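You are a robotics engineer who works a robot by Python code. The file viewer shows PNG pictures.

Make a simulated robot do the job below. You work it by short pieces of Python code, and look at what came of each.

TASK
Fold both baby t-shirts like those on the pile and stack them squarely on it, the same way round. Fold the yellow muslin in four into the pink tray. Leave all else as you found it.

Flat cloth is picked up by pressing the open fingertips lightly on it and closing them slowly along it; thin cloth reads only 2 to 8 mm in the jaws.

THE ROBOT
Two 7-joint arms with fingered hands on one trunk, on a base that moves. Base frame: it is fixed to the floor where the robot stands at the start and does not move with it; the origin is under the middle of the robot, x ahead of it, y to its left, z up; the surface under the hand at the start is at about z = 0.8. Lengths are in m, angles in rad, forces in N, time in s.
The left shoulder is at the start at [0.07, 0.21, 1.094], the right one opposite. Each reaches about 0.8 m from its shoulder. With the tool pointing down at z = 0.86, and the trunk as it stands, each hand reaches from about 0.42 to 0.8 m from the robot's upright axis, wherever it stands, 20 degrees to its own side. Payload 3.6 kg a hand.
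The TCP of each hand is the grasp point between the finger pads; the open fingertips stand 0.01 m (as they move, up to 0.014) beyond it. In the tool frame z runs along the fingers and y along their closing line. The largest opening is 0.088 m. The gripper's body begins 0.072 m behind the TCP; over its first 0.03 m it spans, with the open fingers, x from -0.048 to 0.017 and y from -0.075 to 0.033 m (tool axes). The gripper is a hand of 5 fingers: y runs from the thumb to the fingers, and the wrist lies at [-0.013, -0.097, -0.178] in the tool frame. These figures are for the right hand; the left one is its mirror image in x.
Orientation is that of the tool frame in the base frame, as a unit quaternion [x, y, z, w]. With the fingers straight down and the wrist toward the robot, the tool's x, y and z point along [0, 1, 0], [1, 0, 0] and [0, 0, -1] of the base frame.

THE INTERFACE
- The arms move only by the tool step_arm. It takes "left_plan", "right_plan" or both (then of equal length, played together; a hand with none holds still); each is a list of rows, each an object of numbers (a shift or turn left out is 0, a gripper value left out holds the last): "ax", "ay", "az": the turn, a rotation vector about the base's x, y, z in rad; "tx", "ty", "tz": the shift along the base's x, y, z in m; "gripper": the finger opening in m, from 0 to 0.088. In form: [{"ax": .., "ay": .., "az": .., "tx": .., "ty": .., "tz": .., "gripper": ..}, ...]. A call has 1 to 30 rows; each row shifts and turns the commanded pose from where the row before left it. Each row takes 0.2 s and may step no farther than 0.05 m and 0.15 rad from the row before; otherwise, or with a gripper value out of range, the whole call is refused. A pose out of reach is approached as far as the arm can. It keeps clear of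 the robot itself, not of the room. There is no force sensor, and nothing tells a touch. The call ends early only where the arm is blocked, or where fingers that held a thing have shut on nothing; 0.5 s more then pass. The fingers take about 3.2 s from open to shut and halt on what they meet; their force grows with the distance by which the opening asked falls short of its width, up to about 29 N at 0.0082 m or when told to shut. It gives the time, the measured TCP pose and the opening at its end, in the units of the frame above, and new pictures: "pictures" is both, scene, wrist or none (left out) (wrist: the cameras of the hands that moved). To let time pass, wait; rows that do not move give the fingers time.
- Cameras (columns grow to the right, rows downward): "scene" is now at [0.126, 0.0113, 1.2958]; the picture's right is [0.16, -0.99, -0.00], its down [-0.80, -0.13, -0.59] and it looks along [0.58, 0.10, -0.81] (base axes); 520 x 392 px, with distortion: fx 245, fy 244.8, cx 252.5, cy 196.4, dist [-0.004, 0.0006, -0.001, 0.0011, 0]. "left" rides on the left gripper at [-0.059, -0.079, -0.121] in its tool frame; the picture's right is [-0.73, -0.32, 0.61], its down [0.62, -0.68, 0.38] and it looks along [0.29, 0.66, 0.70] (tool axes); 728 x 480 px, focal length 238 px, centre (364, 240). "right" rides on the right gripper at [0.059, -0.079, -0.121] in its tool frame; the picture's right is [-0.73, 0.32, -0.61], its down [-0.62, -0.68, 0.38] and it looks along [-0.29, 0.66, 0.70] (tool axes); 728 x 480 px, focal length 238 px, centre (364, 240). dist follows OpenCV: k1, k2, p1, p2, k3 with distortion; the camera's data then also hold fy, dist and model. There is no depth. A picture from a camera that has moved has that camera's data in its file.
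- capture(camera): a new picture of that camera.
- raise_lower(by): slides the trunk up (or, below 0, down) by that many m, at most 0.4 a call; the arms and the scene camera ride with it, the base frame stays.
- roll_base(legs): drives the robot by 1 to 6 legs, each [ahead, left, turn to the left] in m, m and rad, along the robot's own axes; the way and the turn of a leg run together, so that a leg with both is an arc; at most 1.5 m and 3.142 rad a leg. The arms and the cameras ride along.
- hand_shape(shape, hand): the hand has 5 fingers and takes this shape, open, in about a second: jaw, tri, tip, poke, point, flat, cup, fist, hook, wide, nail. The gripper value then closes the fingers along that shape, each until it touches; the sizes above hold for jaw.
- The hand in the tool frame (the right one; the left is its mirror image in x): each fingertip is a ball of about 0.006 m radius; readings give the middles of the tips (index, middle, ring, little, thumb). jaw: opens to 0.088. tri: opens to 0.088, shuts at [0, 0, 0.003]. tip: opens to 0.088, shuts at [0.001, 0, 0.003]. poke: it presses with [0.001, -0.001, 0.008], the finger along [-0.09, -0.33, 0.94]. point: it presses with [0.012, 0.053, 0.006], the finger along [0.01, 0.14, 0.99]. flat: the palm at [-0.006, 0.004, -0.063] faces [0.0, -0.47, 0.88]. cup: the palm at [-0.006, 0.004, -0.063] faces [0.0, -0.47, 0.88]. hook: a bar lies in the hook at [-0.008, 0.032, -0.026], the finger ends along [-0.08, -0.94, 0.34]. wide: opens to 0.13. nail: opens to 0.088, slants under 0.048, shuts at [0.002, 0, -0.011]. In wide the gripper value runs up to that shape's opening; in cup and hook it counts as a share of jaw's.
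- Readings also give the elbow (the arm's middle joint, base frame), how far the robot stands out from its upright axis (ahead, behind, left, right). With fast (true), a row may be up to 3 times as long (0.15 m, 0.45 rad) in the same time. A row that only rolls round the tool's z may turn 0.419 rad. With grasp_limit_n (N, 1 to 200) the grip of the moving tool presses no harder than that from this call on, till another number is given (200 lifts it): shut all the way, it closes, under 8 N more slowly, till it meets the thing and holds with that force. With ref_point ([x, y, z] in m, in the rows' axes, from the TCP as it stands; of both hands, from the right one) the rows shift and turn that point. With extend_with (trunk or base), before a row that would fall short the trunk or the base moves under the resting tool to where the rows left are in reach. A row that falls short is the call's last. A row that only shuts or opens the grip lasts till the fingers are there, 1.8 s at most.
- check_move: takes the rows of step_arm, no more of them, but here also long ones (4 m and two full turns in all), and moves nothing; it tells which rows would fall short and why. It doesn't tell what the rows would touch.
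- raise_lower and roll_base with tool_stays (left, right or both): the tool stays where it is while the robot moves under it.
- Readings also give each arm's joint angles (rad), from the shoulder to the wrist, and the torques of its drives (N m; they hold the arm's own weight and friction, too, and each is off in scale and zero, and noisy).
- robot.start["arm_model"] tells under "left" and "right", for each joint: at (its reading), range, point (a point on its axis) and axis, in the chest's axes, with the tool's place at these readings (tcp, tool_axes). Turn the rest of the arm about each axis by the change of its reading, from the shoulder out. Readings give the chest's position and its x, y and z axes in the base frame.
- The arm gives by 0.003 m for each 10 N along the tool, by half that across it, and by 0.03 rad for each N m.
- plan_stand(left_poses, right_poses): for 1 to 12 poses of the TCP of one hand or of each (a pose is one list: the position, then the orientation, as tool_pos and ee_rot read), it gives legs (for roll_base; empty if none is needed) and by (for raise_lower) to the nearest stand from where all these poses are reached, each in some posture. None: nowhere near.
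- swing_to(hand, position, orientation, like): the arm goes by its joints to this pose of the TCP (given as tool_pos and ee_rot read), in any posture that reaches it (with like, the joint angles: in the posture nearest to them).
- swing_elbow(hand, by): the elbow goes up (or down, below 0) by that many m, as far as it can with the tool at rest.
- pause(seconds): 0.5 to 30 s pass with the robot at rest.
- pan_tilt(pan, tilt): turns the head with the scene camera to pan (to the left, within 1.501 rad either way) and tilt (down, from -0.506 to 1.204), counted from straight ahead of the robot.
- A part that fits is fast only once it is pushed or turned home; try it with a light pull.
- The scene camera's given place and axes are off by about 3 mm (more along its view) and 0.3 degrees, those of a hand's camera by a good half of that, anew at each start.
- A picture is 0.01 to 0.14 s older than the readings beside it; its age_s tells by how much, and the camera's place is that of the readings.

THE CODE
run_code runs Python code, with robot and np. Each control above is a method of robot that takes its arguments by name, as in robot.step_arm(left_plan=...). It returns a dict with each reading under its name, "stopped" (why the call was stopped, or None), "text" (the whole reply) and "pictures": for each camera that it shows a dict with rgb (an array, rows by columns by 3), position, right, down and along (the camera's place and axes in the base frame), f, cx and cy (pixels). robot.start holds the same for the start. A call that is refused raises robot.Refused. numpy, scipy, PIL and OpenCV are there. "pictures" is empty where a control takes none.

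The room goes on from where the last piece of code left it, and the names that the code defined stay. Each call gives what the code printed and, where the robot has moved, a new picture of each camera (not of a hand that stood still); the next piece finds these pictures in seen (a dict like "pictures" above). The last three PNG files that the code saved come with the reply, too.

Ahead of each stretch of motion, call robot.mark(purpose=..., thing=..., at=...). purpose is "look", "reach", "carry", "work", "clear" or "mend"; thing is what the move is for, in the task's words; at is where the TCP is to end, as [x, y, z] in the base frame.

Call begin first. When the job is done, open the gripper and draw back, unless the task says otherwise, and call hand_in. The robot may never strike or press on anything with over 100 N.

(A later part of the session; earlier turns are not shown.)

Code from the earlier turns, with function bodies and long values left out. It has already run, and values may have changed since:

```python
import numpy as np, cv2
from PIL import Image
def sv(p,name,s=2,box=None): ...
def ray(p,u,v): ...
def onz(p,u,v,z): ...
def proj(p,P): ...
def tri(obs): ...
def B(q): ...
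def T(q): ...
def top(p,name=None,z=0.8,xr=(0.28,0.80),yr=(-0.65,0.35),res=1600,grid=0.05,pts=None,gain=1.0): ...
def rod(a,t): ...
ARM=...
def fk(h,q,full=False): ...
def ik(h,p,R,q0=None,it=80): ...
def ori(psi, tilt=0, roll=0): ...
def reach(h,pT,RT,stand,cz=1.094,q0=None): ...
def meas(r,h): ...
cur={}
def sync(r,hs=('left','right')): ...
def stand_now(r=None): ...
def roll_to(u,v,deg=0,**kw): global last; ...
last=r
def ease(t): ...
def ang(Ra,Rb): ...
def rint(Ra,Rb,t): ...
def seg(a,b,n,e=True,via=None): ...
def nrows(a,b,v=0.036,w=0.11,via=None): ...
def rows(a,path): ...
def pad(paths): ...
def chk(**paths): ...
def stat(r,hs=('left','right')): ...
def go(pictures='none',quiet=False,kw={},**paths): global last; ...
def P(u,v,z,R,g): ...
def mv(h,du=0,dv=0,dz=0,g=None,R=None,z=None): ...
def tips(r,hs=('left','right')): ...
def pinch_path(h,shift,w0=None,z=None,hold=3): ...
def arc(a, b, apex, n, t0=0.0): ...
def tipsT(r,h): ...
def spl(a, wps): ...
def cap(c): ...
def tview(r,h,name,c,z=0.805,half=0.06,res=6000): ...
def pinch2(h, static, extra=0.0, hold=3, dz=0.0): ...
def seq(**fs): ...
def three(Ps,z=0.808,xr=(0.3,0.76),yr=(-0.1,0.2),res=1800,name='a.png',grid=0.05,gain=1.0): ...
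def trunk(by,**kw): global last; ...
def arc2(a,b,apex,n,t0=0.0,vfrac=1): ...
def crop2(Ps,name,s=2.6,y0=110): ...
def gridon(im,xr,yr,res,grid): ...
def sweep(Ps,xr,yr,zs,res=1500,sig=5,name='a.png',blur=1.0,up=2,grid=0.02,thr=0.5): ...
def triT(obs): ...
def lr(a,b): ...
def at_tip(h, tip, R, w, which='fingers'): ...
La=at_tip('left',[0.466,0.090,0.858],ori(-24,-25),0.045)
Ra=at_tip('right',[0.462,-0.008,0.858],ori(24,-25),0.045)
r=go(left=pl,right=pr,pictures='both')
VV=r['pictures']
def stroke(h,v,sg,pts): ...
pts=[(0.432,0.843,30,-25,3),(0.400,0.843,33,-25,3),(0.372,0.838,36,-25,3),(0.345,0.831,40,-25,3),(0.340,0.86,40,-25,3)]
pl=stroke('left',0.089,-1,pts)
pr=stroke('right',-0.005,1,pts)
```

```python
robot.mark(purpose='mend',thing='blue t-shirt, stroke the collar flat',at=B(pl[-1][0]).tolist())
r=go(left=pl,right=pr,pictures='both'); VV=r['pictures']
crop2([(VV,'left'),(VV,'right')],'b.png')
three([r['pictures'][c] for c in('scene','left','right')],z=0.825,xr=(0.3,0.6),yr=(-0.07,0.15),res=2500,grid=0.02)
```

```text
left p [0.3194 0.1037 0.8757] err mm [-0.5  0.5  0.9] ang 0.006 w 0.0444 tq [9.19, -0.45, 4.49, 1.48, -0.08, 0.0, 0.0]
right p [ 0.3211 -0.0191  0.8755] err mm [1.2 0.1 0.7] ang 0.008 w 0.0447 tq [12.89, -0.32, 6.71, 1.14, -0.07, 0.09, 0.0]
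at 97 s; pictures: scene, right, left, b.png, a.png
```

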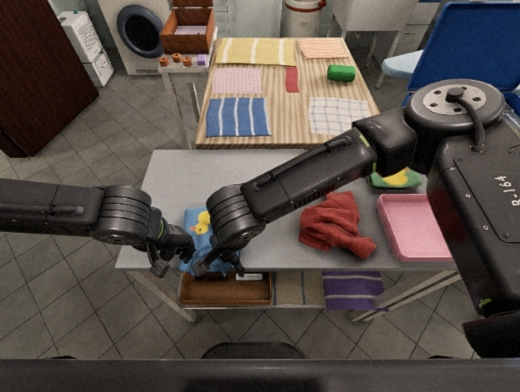

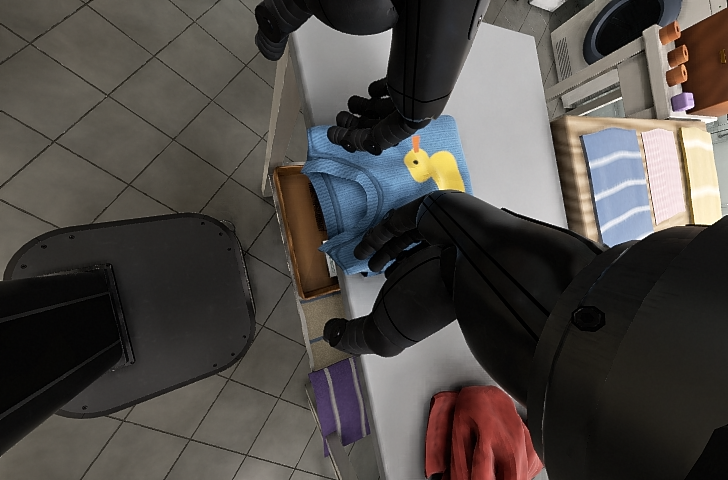

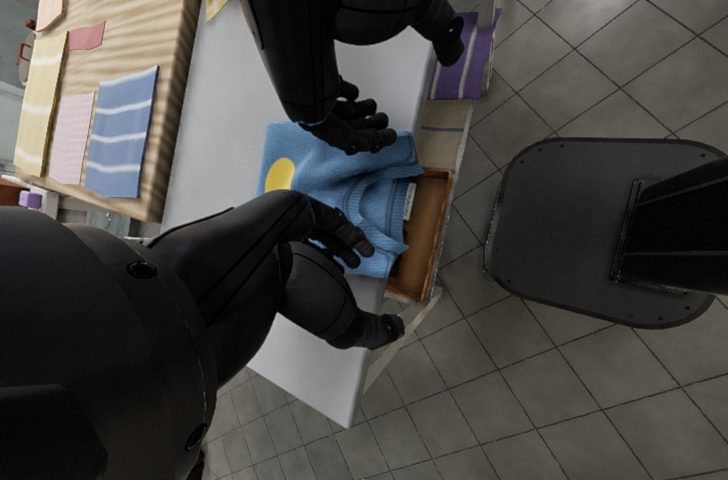

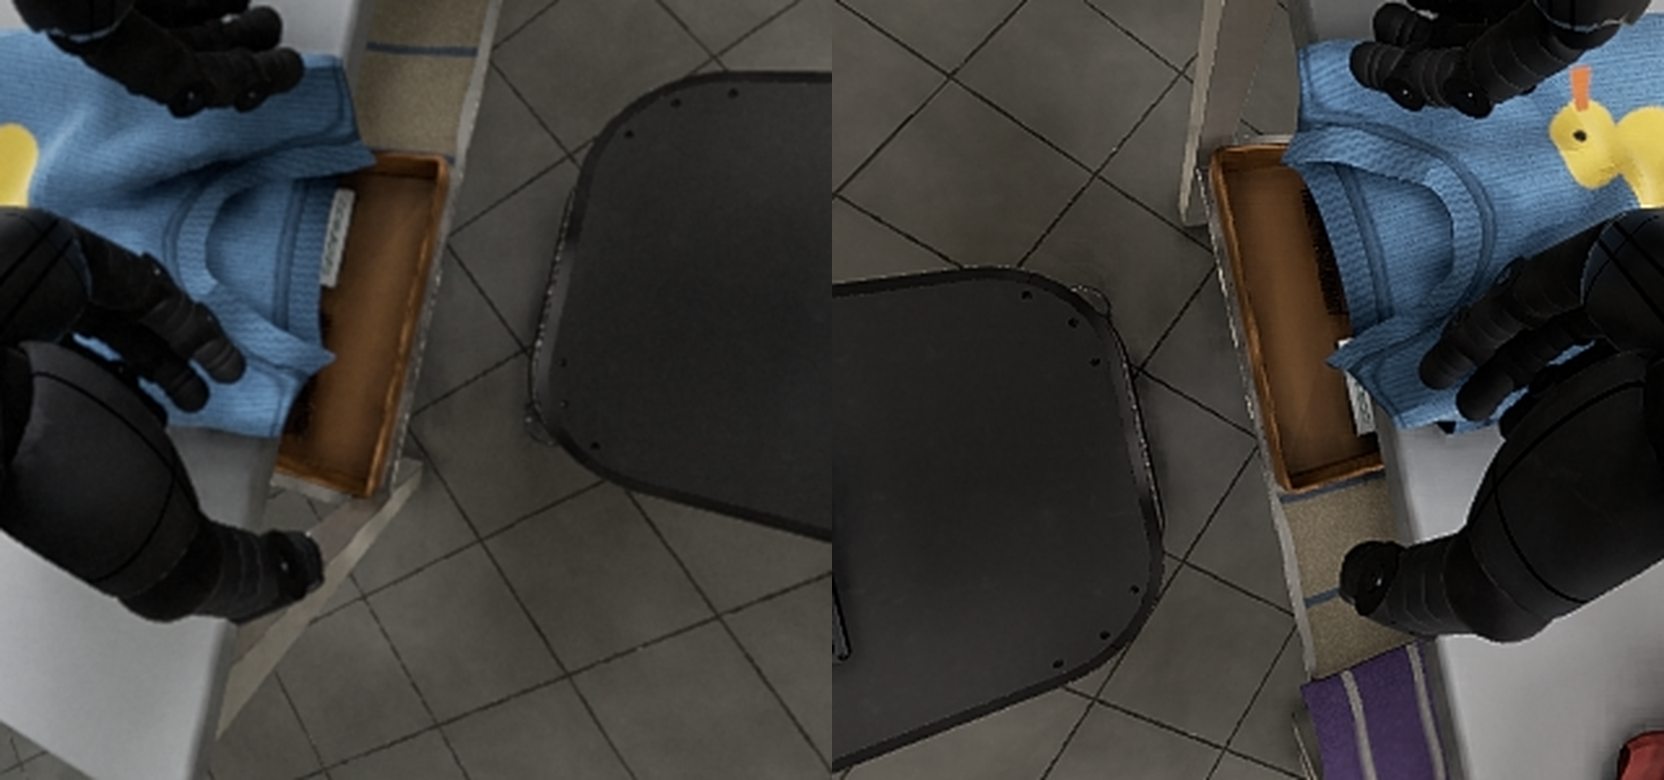

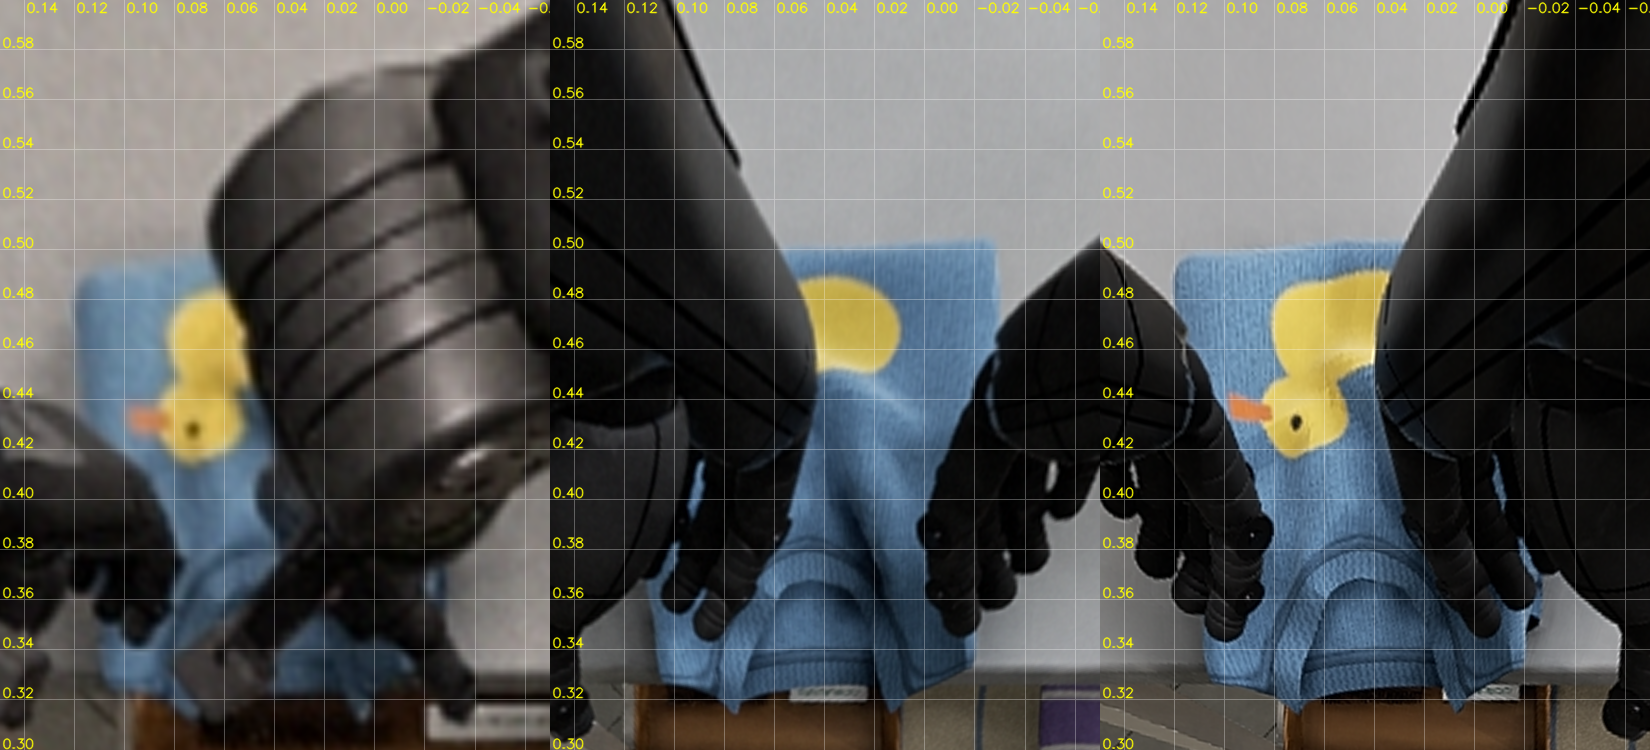

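```python
def chain(h,poses,st,cz,q0):
    q=np.array(q0); worst=0; qs=[]
    for p,R in poses:
        q,e=reach(h,p,R,st,cz,q); worst=max(worst,e); qs.append(q)
    return worst,qs
def margin(h,q): 
    A=ARM[h]; return np.minimum(q-A['rg'][:,0],A['rg'][:,1]-q).round(2)
for cz in(1.166,1.10):
  for st in [stand_now(),(0.05,-0.06,0),(0.05,-0.15,0),(0.05,0.0,0),(0.03,-0.06,-15),(0.03,-0.15,-15),(0.03,0.03,-15),(0.02,-0.06,-28),(0.02,0.05,-28)]:
    o=[]
    for tl in(0,15,25):
        poses=[([0.487,0.045,0.90],ori(p,tl*min(1,-p/180))) for p in range(-40,-181,-10)]+[([0.487,0.045,0.812],ori(-180,tl))]
        w,qs=chain('left',poses,st,cz,last['left_joint angles']); o.append(round(w,4))
    print(cz,np.round(st,2),o,margin('left',qs[-1]))
```

```text
1.166 [ 0.02 -0.06 -0.29] [np.float64(0.0087), np.float64(0.0556), np.float64(0.0826)] [1.32 0.56 0.03 1.1  0.03 0.03 0.32]
1.166 [ 0.05 -0.06  0.  ] [np.float64(0.0003), np.float64(0.0406), np.float64(0.0678)] [1.31 0.56 0.03 1.18 0.03 0.03 0.35]
1.166 [ 0.05 -0.15  0.  ] [np.float64(0.0021), np.float64(0.0475), np.float64(0.0776)] [1.29 0.76 0.03 1.19 0.28 0.03 0.31]
1.166 [0.05 0.   0.  ] [np.float64(0.0003), np.float64(0.0399), np.float64(0.069)] [1.33 0.42 0.04 1.11 0.03 0.03 0.4 ]
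1.166 [  0.03  -0.06 -15.  ] [np.float64(0.0003), np.float64(0.032), np.float64(0.0693)] [1.3  0.9  0.03 1.17 0.18 0.03 0.39]
1.166 [  0.03  -0.15 -15.  ] [np.float64(0.0101), np.float64(0.0515), np.float64(0.0794)] [1.28 1.12 0.03 1.09 0.37 0.03 0.35]
1.166 [  0.03   0.03 -15.  ] [np.float64(0.0003), np.float64(0.0267), np.float64(0.0555)] [1.33 0.68 0.04 1.18 0.03 0.03 0.44]
1.166 [ 2.0e-02 -6.0e-02 -2.8e+01] [np.float64(0.0003), np.float64(0.0361), np.float64(0.0618)] [1.29 1.23 0.03 1.07 0.27 0.03 0.42]
1.166 [ 2.0e-02  5.0e-02 -2.8e+01] [np.float64(0.0003), np.float64(0.0169), np.float64(0.0435)] [1.33 0.94 0.03 1.23 0.03 0.03 0.45]
1.1 [ 0.02 -0.06 -0.29] [np.float64(0.0211), np.float64(0.0649), np.float64(0.094)] [1.14 0.59 0.03 1.21 0.03 0.03 0.38]
1.1 [ 0.05 -0.06  0.  ] [np.float64(0.0077), np.float64(0.051), np.float64(0.0807)] [1.13 0.59 0.03 1.13 0.03 0.03 0.4 ]
1.1 [ 0.05 -0.15  0.  ] [np.float64(0.019), np.float64(0.0633), np.float64(0.102)] [1.11 0.81 0.03 1.02 0.26 0.03 0.38]
1.1 [0.05 0.   0.  ] [np.float64(0.0093), np.float64(0.0525), np.float64(0.0809)] [1.17 0.49 0.1  1.2  0.03 0.03 0.48]
1.1 [  0.03  -0.06 -15.  ] [np.float64(0.0079), np.float64(0.0486), np.float64(0.08)] [1.12 0.97 0.03 1.   0.17 0.03 0.48]
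1.1 [  0.03  -0.15 -15.  ] [np.float64(0.0383), np.float64(0.0759), np.float64(0.1017)] [1.1  1.21 0.03 0.91 0.39 0.03 0.48]
1.1 [  0.03   0.03 -15.  ] [np.float64(0.0003), np.float64(0.0399), np.float64(0.0678)] [1.17 0.75 0.07 1.13 0.03 0.03 0.52]
1.1 [ 2.0e-02 -6.0e-02 -2.8e+01] [np.float64(0.0304), np.float64(0.062), np.float64(0.0845)] [1.1  1.34 0.03 0.88 0.32 0.03 0.57]
code4:28: RuntimeWarning: divide by zero encountered in scalar divide
  dq*=min(1,0.25/np.abs(dq).max()); q=np.clip(q+dq,lo,hi)
1.1 [ 2.0e-02  5.0e-02 -2.8e+01] [np.float64(0.0002), np.float64(0.0356), np.float64(0.0564)] [1.15 1.01 0.03 1.06 0.03 0.03 0.55]
at 97 s; pictures: none, as the robot has not moved
```

```python
import warnings; warnings.filterwarnings('ignore')
for cz in(1.22,1.28,1.34):
  for st in [stand_now(),(0.05,-0.06,0),(0.05,0.05,0),(0.03,-0.06,-15),(0.03,0.05,-15),(0.03,0.15,-15)]:
    o=[]
    for ps,tl in((-180,0),(-180,12),(-165,12),(-150,12)):
        poses=[([0.487,0.045,0.90],ori(p,tl*min(1,p/ps))) for p in np.linspace(-40,ps,14)]+[([0.487,0.045,0.812],ori(ps,tl))]
        w,qs=chain('left',poses,st,cz,last['left_joint angles']); o.append(float(round(w,4)))
    print(cz,np.round(st,2),o,margin('left',qs[-1]))
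```

```text
1.22 [ 0.02 -0.06 -0.29] [0.0022, 0.038, 0.0256, 0.0111] [1.55 0.6  0.15 0.8  0.03 0.03 0.56]
1.22 [ 0.05 -0.06  0.  ] [0.0002, 0.0235, 0.0106, 0.0003] [1.59 0.69 0.33 0.95 0.23 0.04 0.67]
1.22 [0.05 0.05 0.  ] [0.0002, 0.0294, 0.0146, 0.0002] [1.55 0.33 0.03 0.75 2.78 0.08 2.22]
1.22 [  0.03  -0.06 -15.  ] [0.0003, 0.0134, 0.0003, 0.0003] [1.67 1.13 0.55 1.18 0.42 0.09 0.77]
1.22 [  0.03   0.05 -15.  ] [0.0003, 0.0132, 0.0002, 0.0003] [1.77 0.9  0.75 1.06 0.53 0.09 0.96]
1.22 [  0.03   0.15 -15.  ] [0.0002, 0.0276, 0.0103, 0.0002] [1.55 0.43 0.04 0.75 2.86 0.17 2.15]
1.28 [ 0.02 -0.06 -0.29] [0.004, 0.0394, 0.0305, 0.018] [1.7  0.49 0.03 0.57 2.67 0.03 2.42]
1.28 [ 0.05 -0.06  0.  ] [0.0003, 0.0242, 0.0145, 0.0014] [1.7  0.51 0.03 0.65 2.66 0.03 2.41]
1.28 [0.05 0.05 0.  ] [0.0034, 0.0361, 0.0231, 0.007] [1.77 0.26 0.03 0.45 2.73 0.03 2.28]
1.28 [  0.03  -0.06 -15.  ] [0.0003, 0.0074, 0.0002, 0.0002] [1.88 1.03 0.7  0.93 0.51 0.05 0.69]
1.28 [  0.03   0.05 -15.  ] [0.0003, 0.017, 0.0042, 0.0002] [1.67 0.63 0.08 0.78 2.73 0.19 2.3 ]
1.28 [  0.03   0.15 -15.  ] [0.006, 0.036, 0.021, 0.0034] [1.81 0.31 0.03 0.32 2.85 0.03 2.2 ]
1.34 [ 0.02 -0.06 -0.29] [0.0165, 0.0499, 0.0433, 0.0333] [1.88 0.43 0.03 0.32 2.66 0.03 2.49]
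1.34 [ 0.05 -0.06  0.  ] [0.0003, 0.0338, 0.0264, 0.0157] [1.88 0.44 0.03 0.39 2.65 0.03 2.48]
1.34 [0.05 0.05 0.  ] [0.0187, 0.0491, 0.0388, 0.026] [1.96 0.21 0.03 0.19 2.68 0.03 2.35]
1.34 [  0.03  -0.06 -15.  ] [0.0002, 0.0159, 0.0093, 0.0002] [1.89 0.73 0.11 0.5  2.68 0.04 2.51]
1.34 [  0.03   0.05 -15.  ] [0.0003, 0.0288, 0.0185, 0.0055] [1.93 0.47 0.03 0.29 2.82 0.03 2.39]
1.34 [  0.03   0.15 -15.  ] [0.0271, 0.0516, 0.0397, 0.0273] [2.01 0.25 0.03 0.05 2.84 0.03 2.26]
at 97 s; pictures: none, as the robot has not moved
```

```python
for cz in(1.166,1.22,1.28):
  for st in [stand_now(),(0.03,-0.2,0),(0.03,-0.3,0),(0.03,-0.4,0),(0.0,-0.3,0)]:
    o=[]
    for tl in(-25,-40,-55):
        st0=stand_now()
        poses=[([0.487,0.045,0.815],ori(0,-15)),([0.45,0.04,0.92],ori(0,-25)),([0.45,0.0,1.0],ori(0,-30))]+[([0.48,-0.05,1.01],ori(p,-35)) for p in np.linspace(0,180,13)]
        w0,qs=chain('right',poses,st0,cz,last['right_joint angles'])
        poses=[([0.55,st[1]-0.1,1.03],ori(180,tl)),([0.70,-0.461,1.01],ori(180,tl)),([0.66,-0.461,0.96],ori(180,tl)),([0.60,-0.461,0.90],ori(180,tl)),([0.565,-0.461,0.855],ori(180,tl))]
        w,qs=chain('right',poses,st,cz,qs[-1]); o.append((float(round(w0,3)),float(round(w,3))))
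    print(cz,np.round(st,2),o,margin('right',qs[-1]))
```

```text
1.166 [ 0.02 -0.06 -0.29] [(0.0, 0.062), (0.0, 0.026), (0.0, 0.0)] [1.32 1.42 0.47 0.87 1.48 0.57 0.44]
1.166 [ 0.03 -0.2   0.  ] [(0.0, 0.033), (0.0, 0.0), (0.0, 0.0)] [1.25 1.31 0.37 0.64 1.68 0.51 0.99]
1.166 [ 0.03 -0.3   0.  ] [(0.0, 0.032), (0.0, 0.0), (0.0, 0.0)] [1.26 1.03 0.39 0.65 1.7  0.46 1.26]
1.166 [ 0.03 -0.4   0.  ] [(0.0, 0.038), (0.0, 0.0), (0.0, 0.0)] [1.28 0.73 0.42 0.78 1.63 0.42 1.42]
1.166 [ 0.  -0.3  0. ] [(0.0, 0.046), (0.0, 0.002), (0.0, 0.0)] [1.29 0.99 0.42 0.78 1.62 0.48 1.16]
1.22 [ 0.02 -0.06 -0.29] [(0.0, 0.057), (0.0, 0.024), (0.0, 0.0)] [1.47 1.48 0.48 0.97 1.52 0.69 0.47]
1.22 [ 0.03 -0.2   0.  ] [(0.0, 0.025), (0.0, 0.0), (0.0, 0.0)] [1.44 1.28 0.45 0.73 1.8  0.56 1.02]
1.22 [ 0.03 -0.3   0.  ] [(0.0, 0.024), (0.0, 0.0), (0.0, 0.0)] [1.45 1.02 0.46 0.75 1.83 0.47 1.27]
1.22 [ 0.03 -0.4   0.  ] [(0.0, 0.032), (0.0, 0.0), (0.0, 0.0)] [1.46 0.73 0.48 0.87 1.77 0.41 1.41]
1.22 [ 0.  -0.3  0. ] [(0.0, 0.039), (0.0, 0.0), (0.0, 0.0)] [1.47 0.98 0.49 0.88 1.75 0.5  1.16]
1.28 [ 0.02 -0.06 -0.29] [(0.0, 0.056), (0.0, 0.025), (0.0, 0.001)] [1.77 1.42 0.72 1.12 1.61 0.73 0.43]
1.28 [ 0.03 -0.2   0.  ] [(0.0, 0.022), (0.0, 0.0), (0.0, 0.0)] [1.64 1.23 0.52 0.88 1.9  0.63 1.03]
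1.28 [ 0.03 -0.3   0.  ] [(0.0, 0.022), (0.0, 0.0), (0.0, 0.0)] [1.64 0.99 0.53 0.89 1.94 0.51 1.25]
1.28 [ 0.03 -0.4   0.  ] [(0.0, 0.03), (0.0, 0.0), (0.0, 0.0)] [1.65 0.71 0.53 1.02 1.9  0.44 1.37]
1.28 [ 0.  -0.3  0. ] [(0.0, 0.037), (0.0, 0.0), (0.0, 0.0)] [1.65 0.94 0.56 1.02 1.86 0.54 1.14]
at 97 s; pictures: none, as the robot has not moved
```

```python
Ra=at_tip('right',[0.519,0.046,0.846],ori(2,-15),0.042)
La=P(0.42,0.27,0.96,ori(-35,0),0.045)
pr=seg(cur['right'],Ra,10,via=[0.42,0.0,0.915]); pl=seg(cur['left'],La,10,via=[0.34,0.2,0.93])
robot.mark(purpose='reach',thing='folded blue t-shirt, at its fold',at=B(Ra[0]).tolist())
chk(left=pl,right=pr)
r=go(left=pl,right=pr,pictures='both'); VV=r['pictures']
three([r['pictures'][c] for c in('scene','left','right')],z=0.822,xr=(0.3,0.6),yr=(-0.07,0.15),res=2500,grid=0.02)
```

```text
left hand would fall short: row 3 (row 3: joint 4 at its end (1 is at the shoulder); short by 0.023 m and 0.052 rad; another posture of the arm reaches the last pose; with extend_with the robot looks for a place from which the rows are in reach)
left fingertips at the last pose, as now bent (base frame): [[0.362, 0.354, 0.958], [0.368, 0.367, 0.958], [0.372, 0.38, 0.961], [0.379, 0.392, 0.972], [0.31, 0.378, 0.959]]
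right fingertips at the last pose, as now bent (base frame): [[0.49, 0.184, 0.845], [0.493, 0.17, 0.846], [0.499, 0.157, 0.848], [0.506, 0.146, 0.858], [0.438, 0.163, 0.862]]
left p [0.3286 0.1325 0.8915] err mm [ -91.4 -137.5  -68.5] ang 0.381 w 0.0444 tq [8.12, -0.88, 4.48, 1.7, -0.07, -0.02, 0.02]
right p [ 0.3707 -0.0071  0.8893] err mm [-123.   -54.2   33.4] ang 0.502 w 0.0416 tq [13.53, -1.09, 6.4, 1.11, -0.2, 0.02, 0.03]
at 98 s; pictures: scene, right, left, a.png
```

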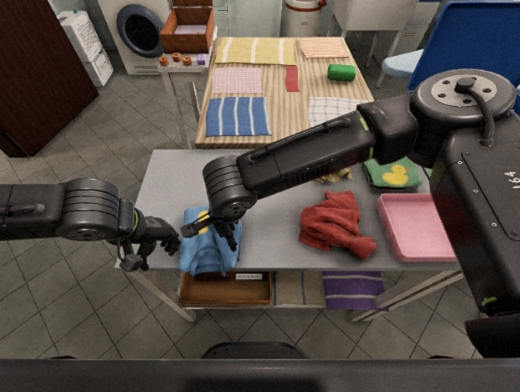

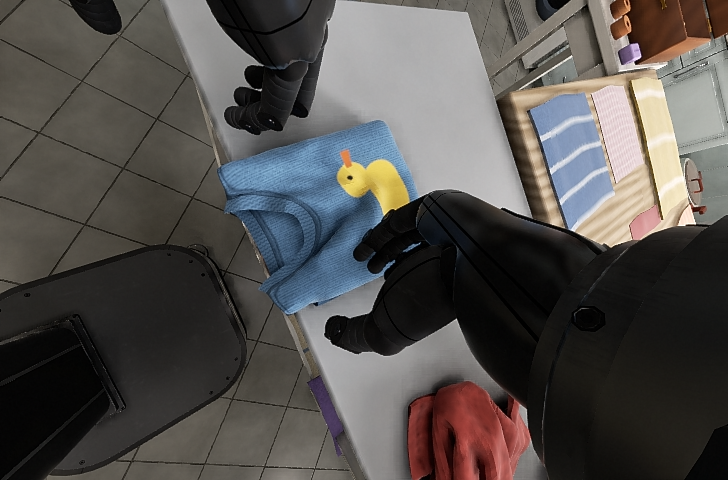

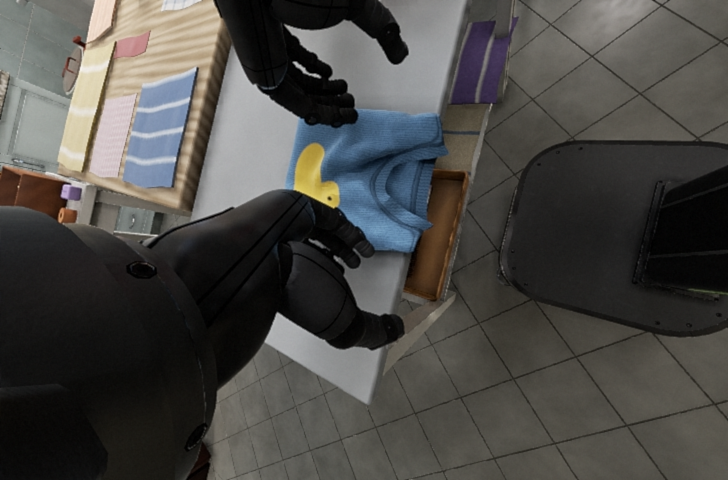

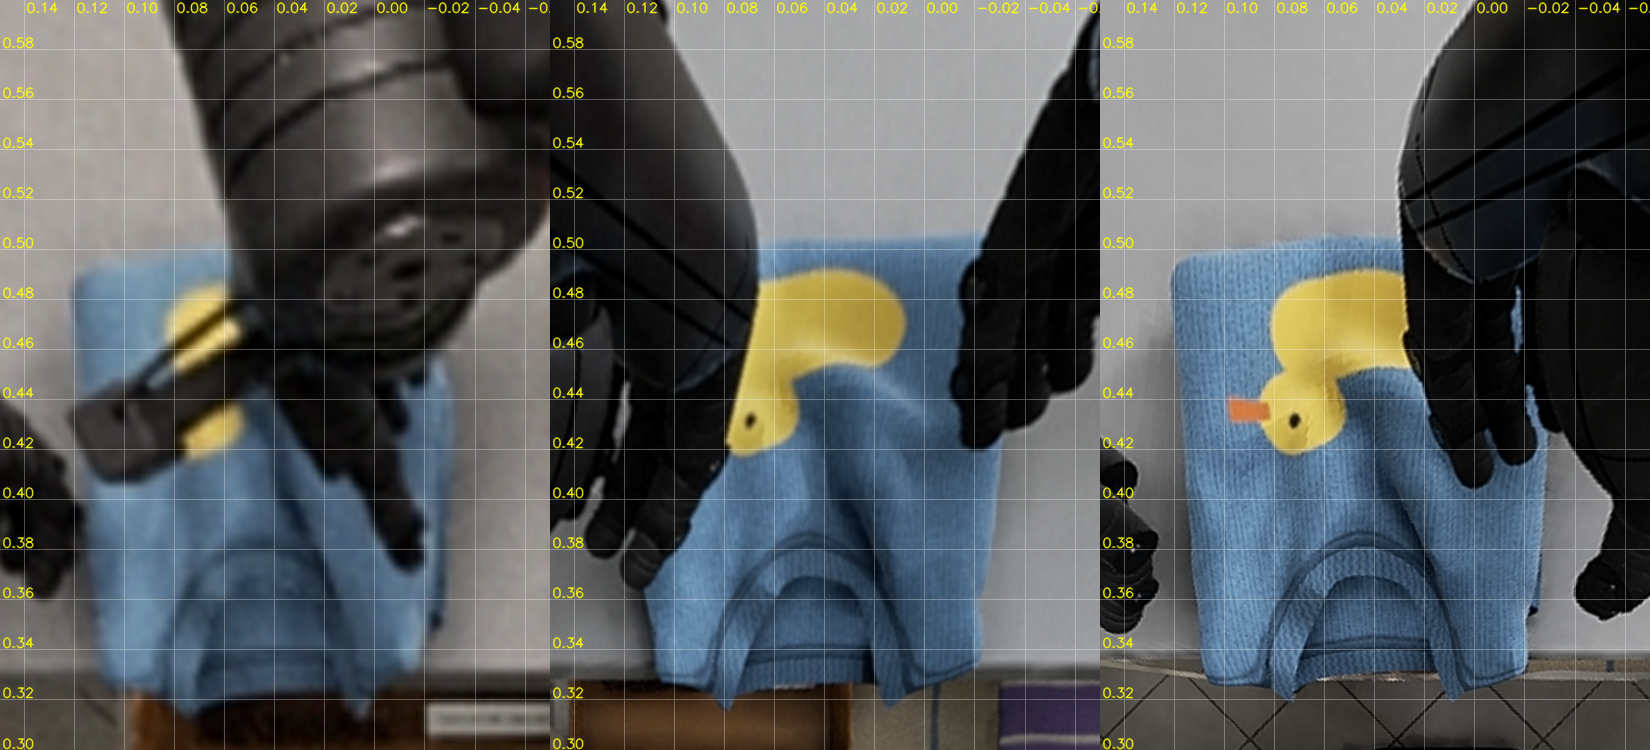

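```python
print(last['text'][:400]); sync(last)
_go0=go
def go(pictures='none',quiet=False,kw={},check=True,**paths):
    global last
    paths,n=pad(paths)
    for h,p in paths.items():
        rr=rows(cur[h],p); m=max(np.linalg.norm([x['tx'],x['ty'],x['tz']]) for x in rr); a=max(np.linalg.norm([x['ax'],x['ay'],x['az']]) for x in rr)
        assert kw.get('fast') or (m<=0.05 and a<=0.15),(h,m,a)
    if check:
        k=int(np.ceil(n/30)); idx=list(range(n-1,-1,-k))[::-1]
        c=robot.check_move(**{h+'_plan':rows(cur[h],[p[i] for i in idx]) for h,p in paths.items()})
        if 'every row is in reach' not in c['text']: raise RuntimeError('not run: '+c['text'][:700])
    k=int(np.ceil(n/30)); sz=int(np.ceil(n/k))
    for i in range(0,n,sz):
        r=robot.step_arm(**{h+'_plan':rows(cur[h],p[i:i+sz]) for h,p in paths.items()},pictures=pictures if i+sz>=n else 'none',**kw); last=r
        bad=False
        for h,p in paths.items():
            b=p[i:i+sz][-1]; cur[h]=(np.array(b[0],float),b[1],b[2])
            pm,Rm=meas(r,h); bad|=np.linalg.norm(pm-b[0])>0.012 or ang(Rm,b[1])>0.06
        if r['stopped'] or bad:
            print('STOPPED',r['stopped']); stat(r,paths.keys()); sync(r,paths.keys()); raise RuntimeError('stopped: '+r['text'][:300])
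    if not quiet: stat(r,paths.keys())
    return r
La=P(0.47,0.27,0.95,ori(-40,0),0.045)
pr=seg(cur['right'],Ra,8,via=[0.46,0.03,0.90]); pl=seg(cur['left'],La,8,via=[0.41,0.18,0.91])
r=go(left=pl,right=pr,pictures='both'); VV=r['pictures']
Image.fromarray(np.hstack([top(VV['left'],None,z=0.815,xr=(0.3,0.56),yr=(-0.06,0.15),res=3000,grid=0.02,pts=tipsT(r,'right')),top(VV['right'],None,z=0.815,xr=(0.3,0.56),yr=(-0.06,0.15),res=3000,grid=0.02,pts=tipsT(r,'right'))])).save('a.png')
```

```text
time: 98.1
left_tool_pos: [0.2841, 0.2117, 0.8915]
left_ee_rot: [0.826, 0.532, -0.1, -0.157]
left_grip_width: 0.0444
left_shape: jaw
left_fingertips: [[-0.0053, 0.0287, 0.0029], [0.0089, 0.0287, 0.0027], [0.023, 0.0294, -0.0003], [0.0359, 0.0306, -0.0113], [-0.0009, -0.0285, 0.0016]]
left_joint angles: [1.723, 1.18, -2.065, 2.515, 1.122, -1.114, 0.737]
left_joint torques: [8.12, -0.88, 4.48, 1.7, 
left p [0.4704 0.2706 0.9495] err mm [ 0.4  0.6 -0.5] ang 0.006 w 0.0444 tq [6.88, -1.42, 6.17, 0.85, 0.04, 0.39, 0.03]
right p [0.4937 0.0465 0.8557] err mm [ 0.1 -0.6 -0.2] ang 0.008 w 0.0418 tq [14.76, -0.66, 6.49, 0.7, -0.34, 0.07, 0.08]
at 100 s; pictures: scene, right, left, a.png
```

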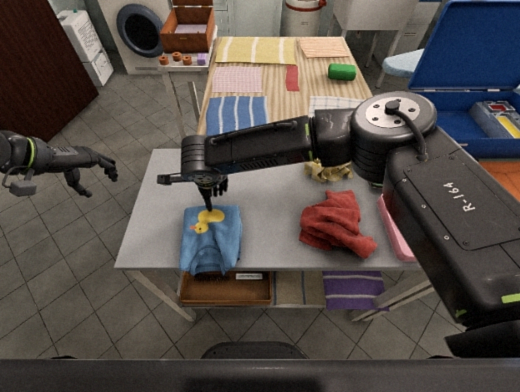

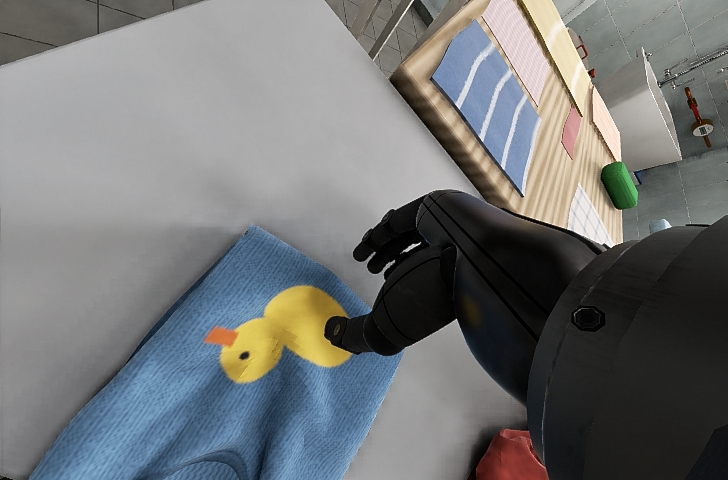

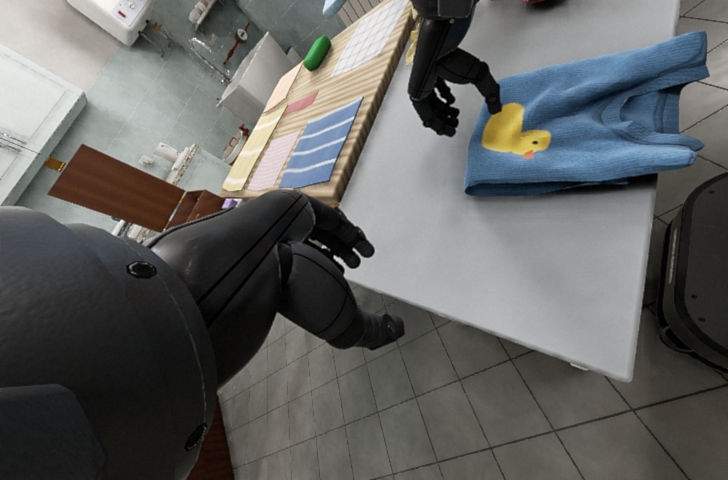

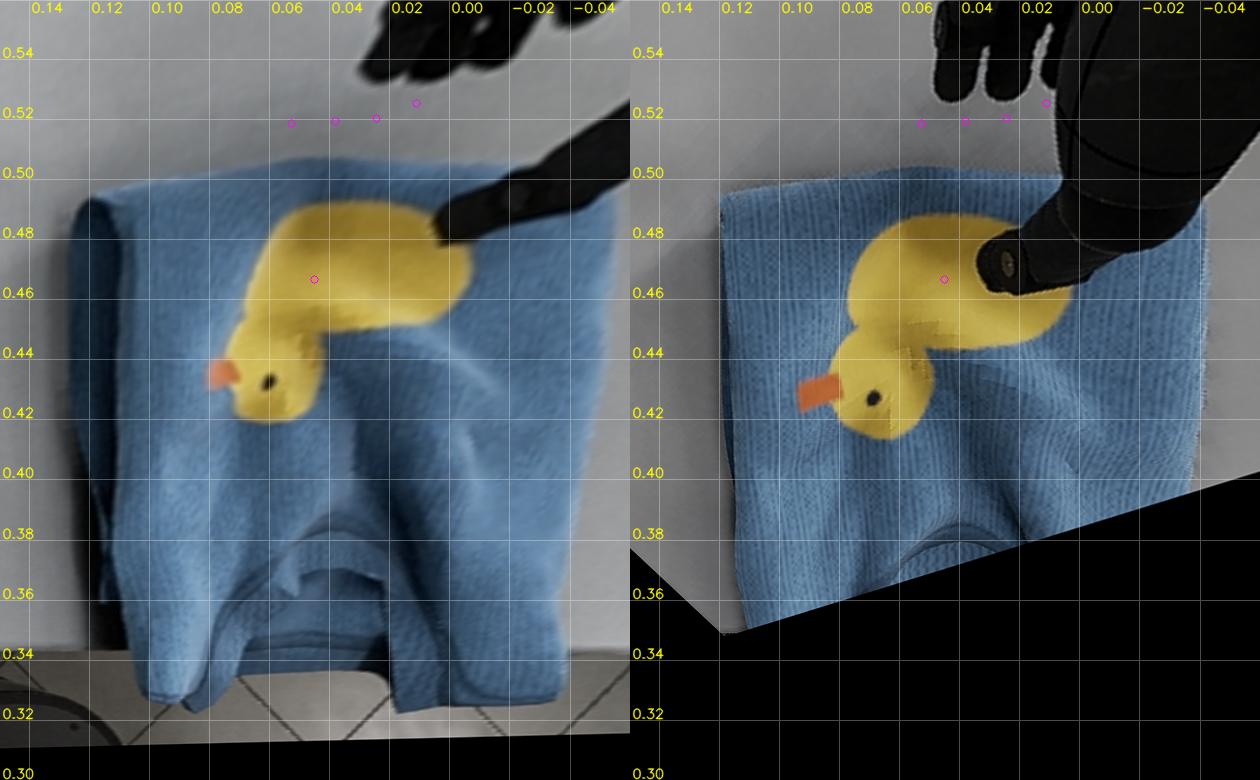

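```python
Rd=at_tip('right',[0.515,0.046,0.8072],ori(2,-13),0.042)
pr=seg(cur['right'],Rd,7)
r=go(right=pr); print(tipsT(r,'right'))
th=tipsT(r,'right')[4]; th=np.array([th[0],0.045,0.8195])
ws=np.linspace(0.042,0.006,8)[1:]; tls=np.linspace(-13,-25,8)[1:]
pr=[]
for w,tl in zip(ws,tls):
    a=at_tip('right',th,ori(2,tl),max(w,0.009),'thumb'); pr.append((a[0],a[1],w if w>0.0125 else 0.0))
pr+=[pr[-1]]*4
r=go(right=pr,pictures='wrist'); print(tipsT(r,'right')); tips(r,['right'])
sv(cap('left'),'a.png',4,(380,0,728,240))
```

```text
right p [0.4899 0.0468 0.8161] err mm [ 0.6 -0.3 -0.1] ang 0.006 w 0.0418 tq [13.82, -0.99, 6.09, 1.03, -0.29, 0.06, 0.05]
[[0.5154 0.0534 0.8068]
 [0.5159 0.0388 0.8067]
 [0.517  0.025  0.809 ]
 [0.5217 0.0115 0.8192]
 [0.4629 0.0453 0.8203]]
right p [0.4742 0.0452 0.8167] err mm [ 0.4 -0.2  0. ] ang 0.006 w 0.0103 tq [14.57, -1.62, 6.27, 0.78, -0.09, 0.05, 0.03]
[[0.4808 0.0502 0.8106]
 [0.4825 0.0365 0.8116]
 [0.4807 0.022  0.8144]
 [0.4858 0.0103 0.8232]
 [0.4699 0.0454 0.8187]]
  right [[0.0048, 0.0088, 0.0027], [-0.009, 0.0094, 0.0013], [-0.0234, 0.0061, -0.0002], [-0.0353, 0.0066, -0.0101], [0.0004, -0.0047, 0.0]]
at 105 s; pictures: scene, right, a.png
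```

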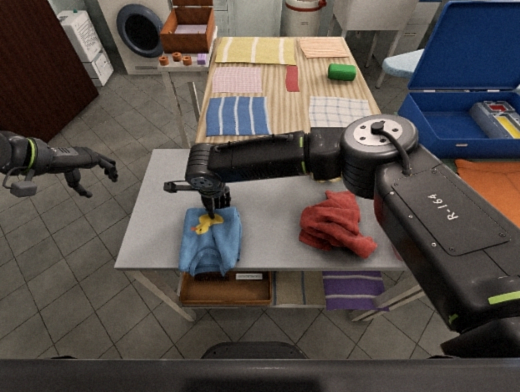

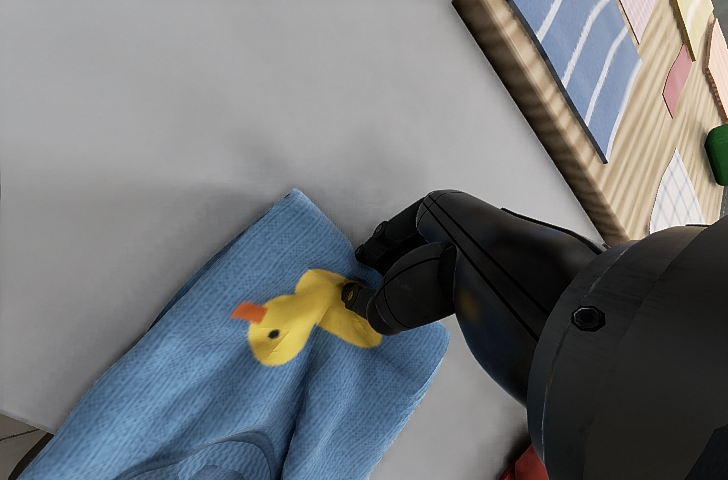

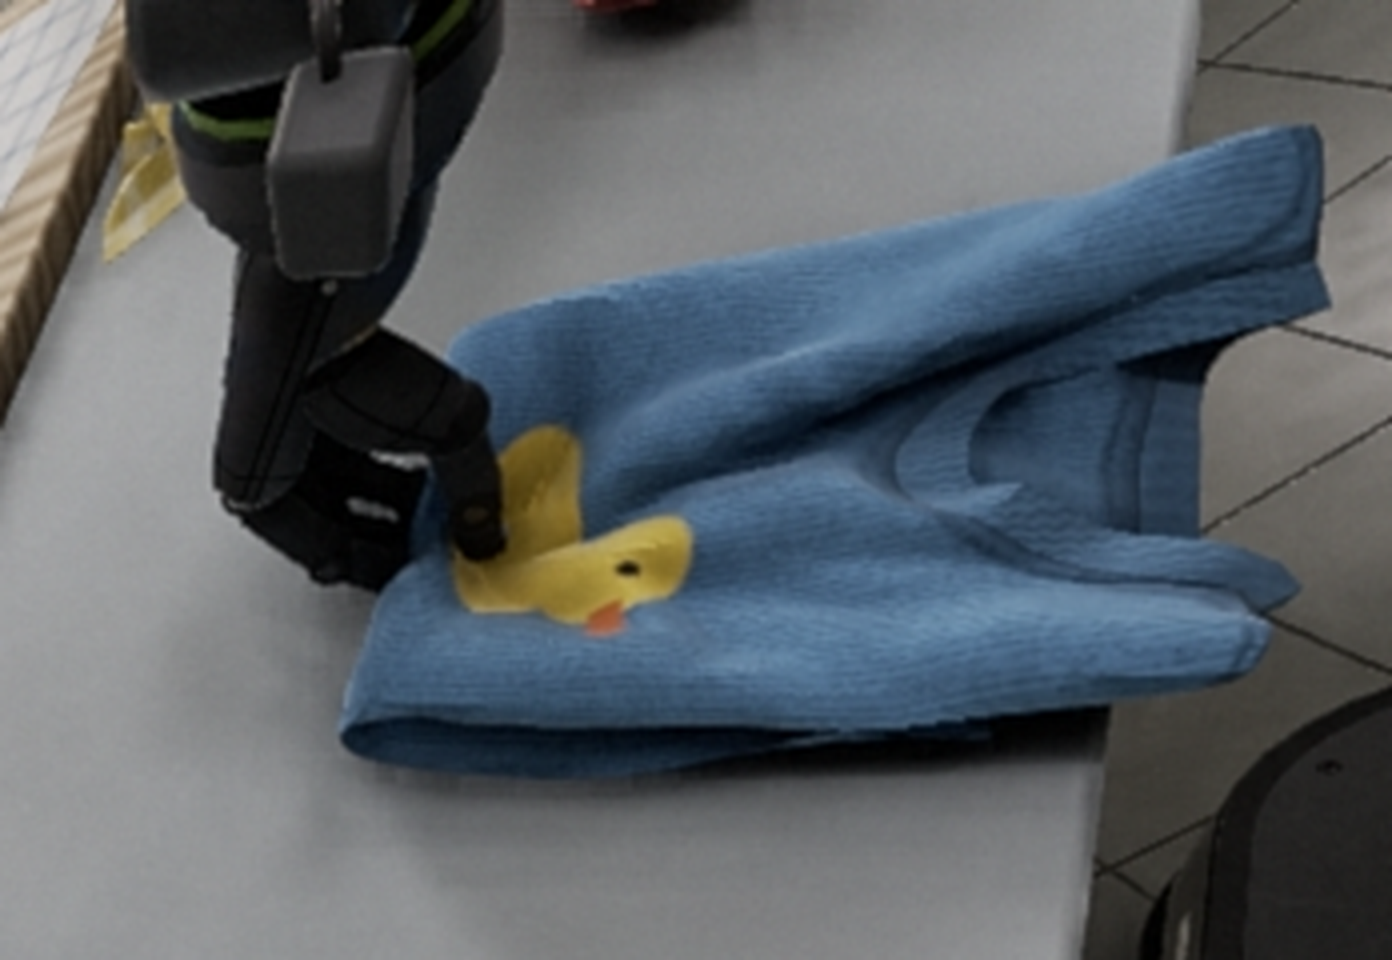

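```python
robot.mark(purpose='carry',thing='folded blue t-shirt',at=B([0.57,-0.461,0.865]).tolist())
r=go(right=seg(cur['right'],P(0.478,0.045,0.905,ori(2,-28),0),8),pictures='both'); tips(r,['right'])
sv(cap('left'),'a.png',4,(380,0,728,240))
```

```text
right p [0.4779 0.0449 0.9048] err mm [-0.1 -0.1 -0.2] ang 0.007 w 0.0101 tq [15.63, -0.64, 6.6, -0.47, -0.05, 0.0, 0.01]
  right [[0.0048, 0.0088, 0.0027], [-0.009, 0.0094, 0.0013], [-0.0234, 0.0061, -0.0002], [-0.0353, 0.0066, -0.0101], [0.0004, -0.0047, 0.0]]
at 107 s; pictures: scene, right, a.png
```

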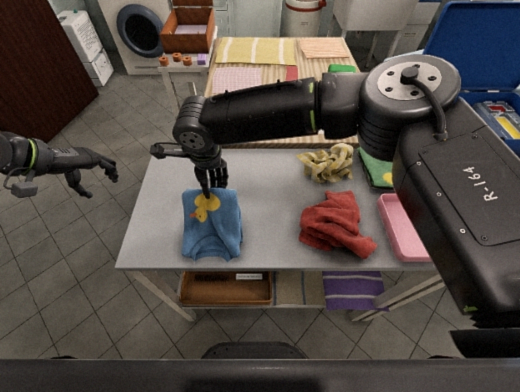

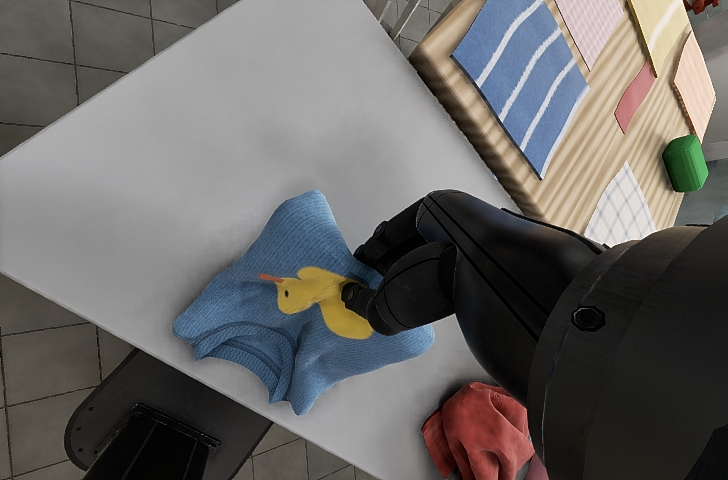

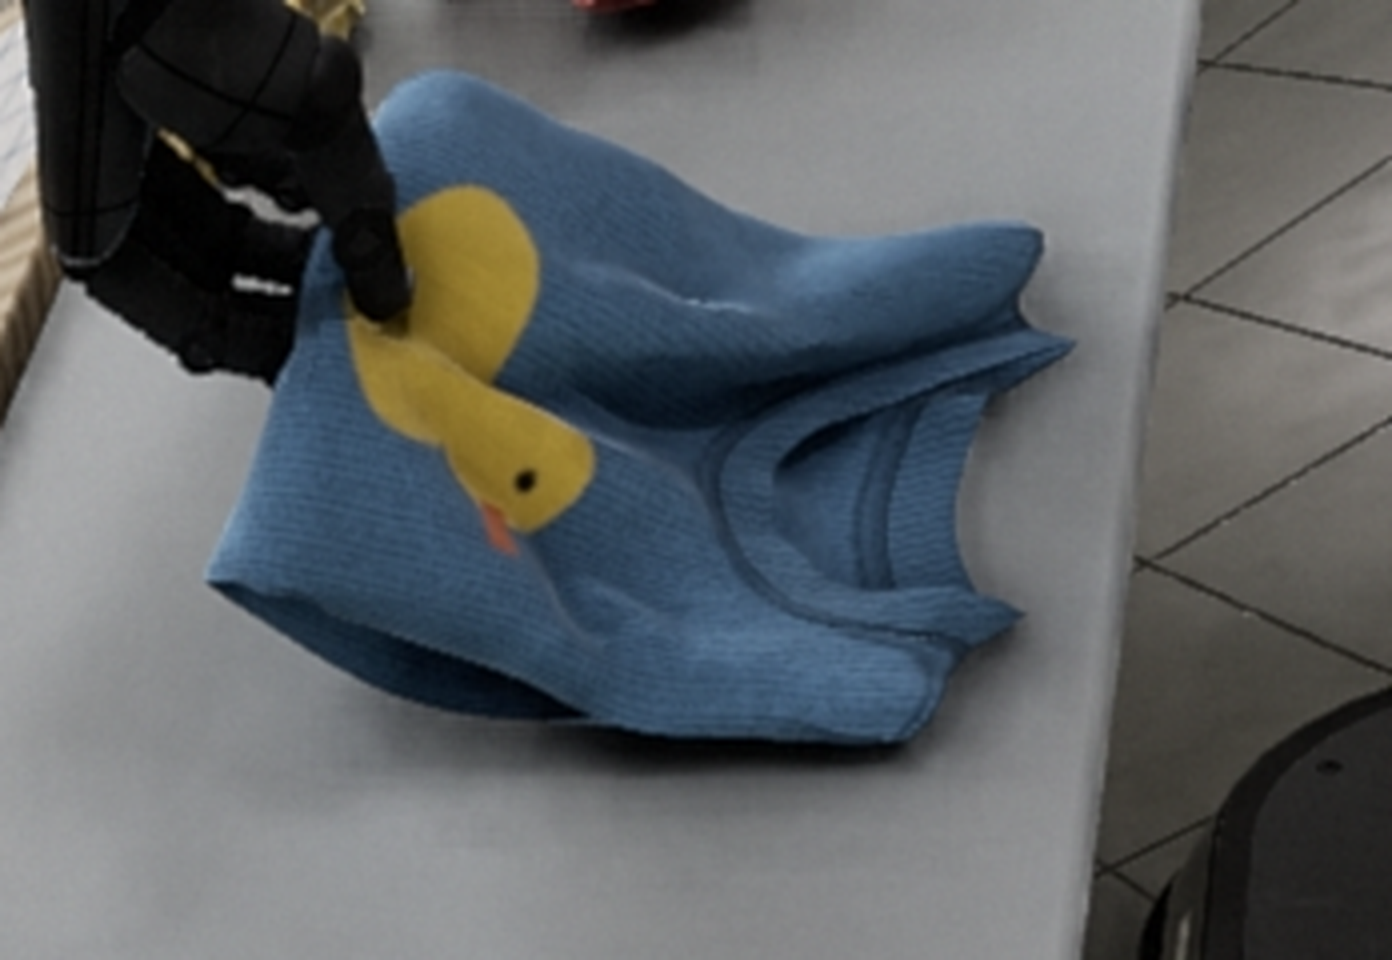

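```python
r=go(right=seg(cur['right'],P(0.47,0.03,1.01,ori(6,-40),0),9),pictures='both'); tips(r,['right'])
sv(cap('left'),'a.png',3,(300,0,728,300))
```

```text
right p [0.47   0.0297 1.0095] err mm [-0.  -0.3 -0.5] ang 0.006 w 0.0097 tq [14.84, 0.96, 6.07, -1.73, 0.01, -0.03, 0.01]
  right [[0.0048, 0.0088, 0.0027], [-0.009, 0.0094, 0.0013], [-0.0228, 0.0054, 0.001], [-0.0353, 0.0066, -0.0101], [0.0004, -0.0047, 0.0]]
at 110 s; pictures: scene, right, a.png
```

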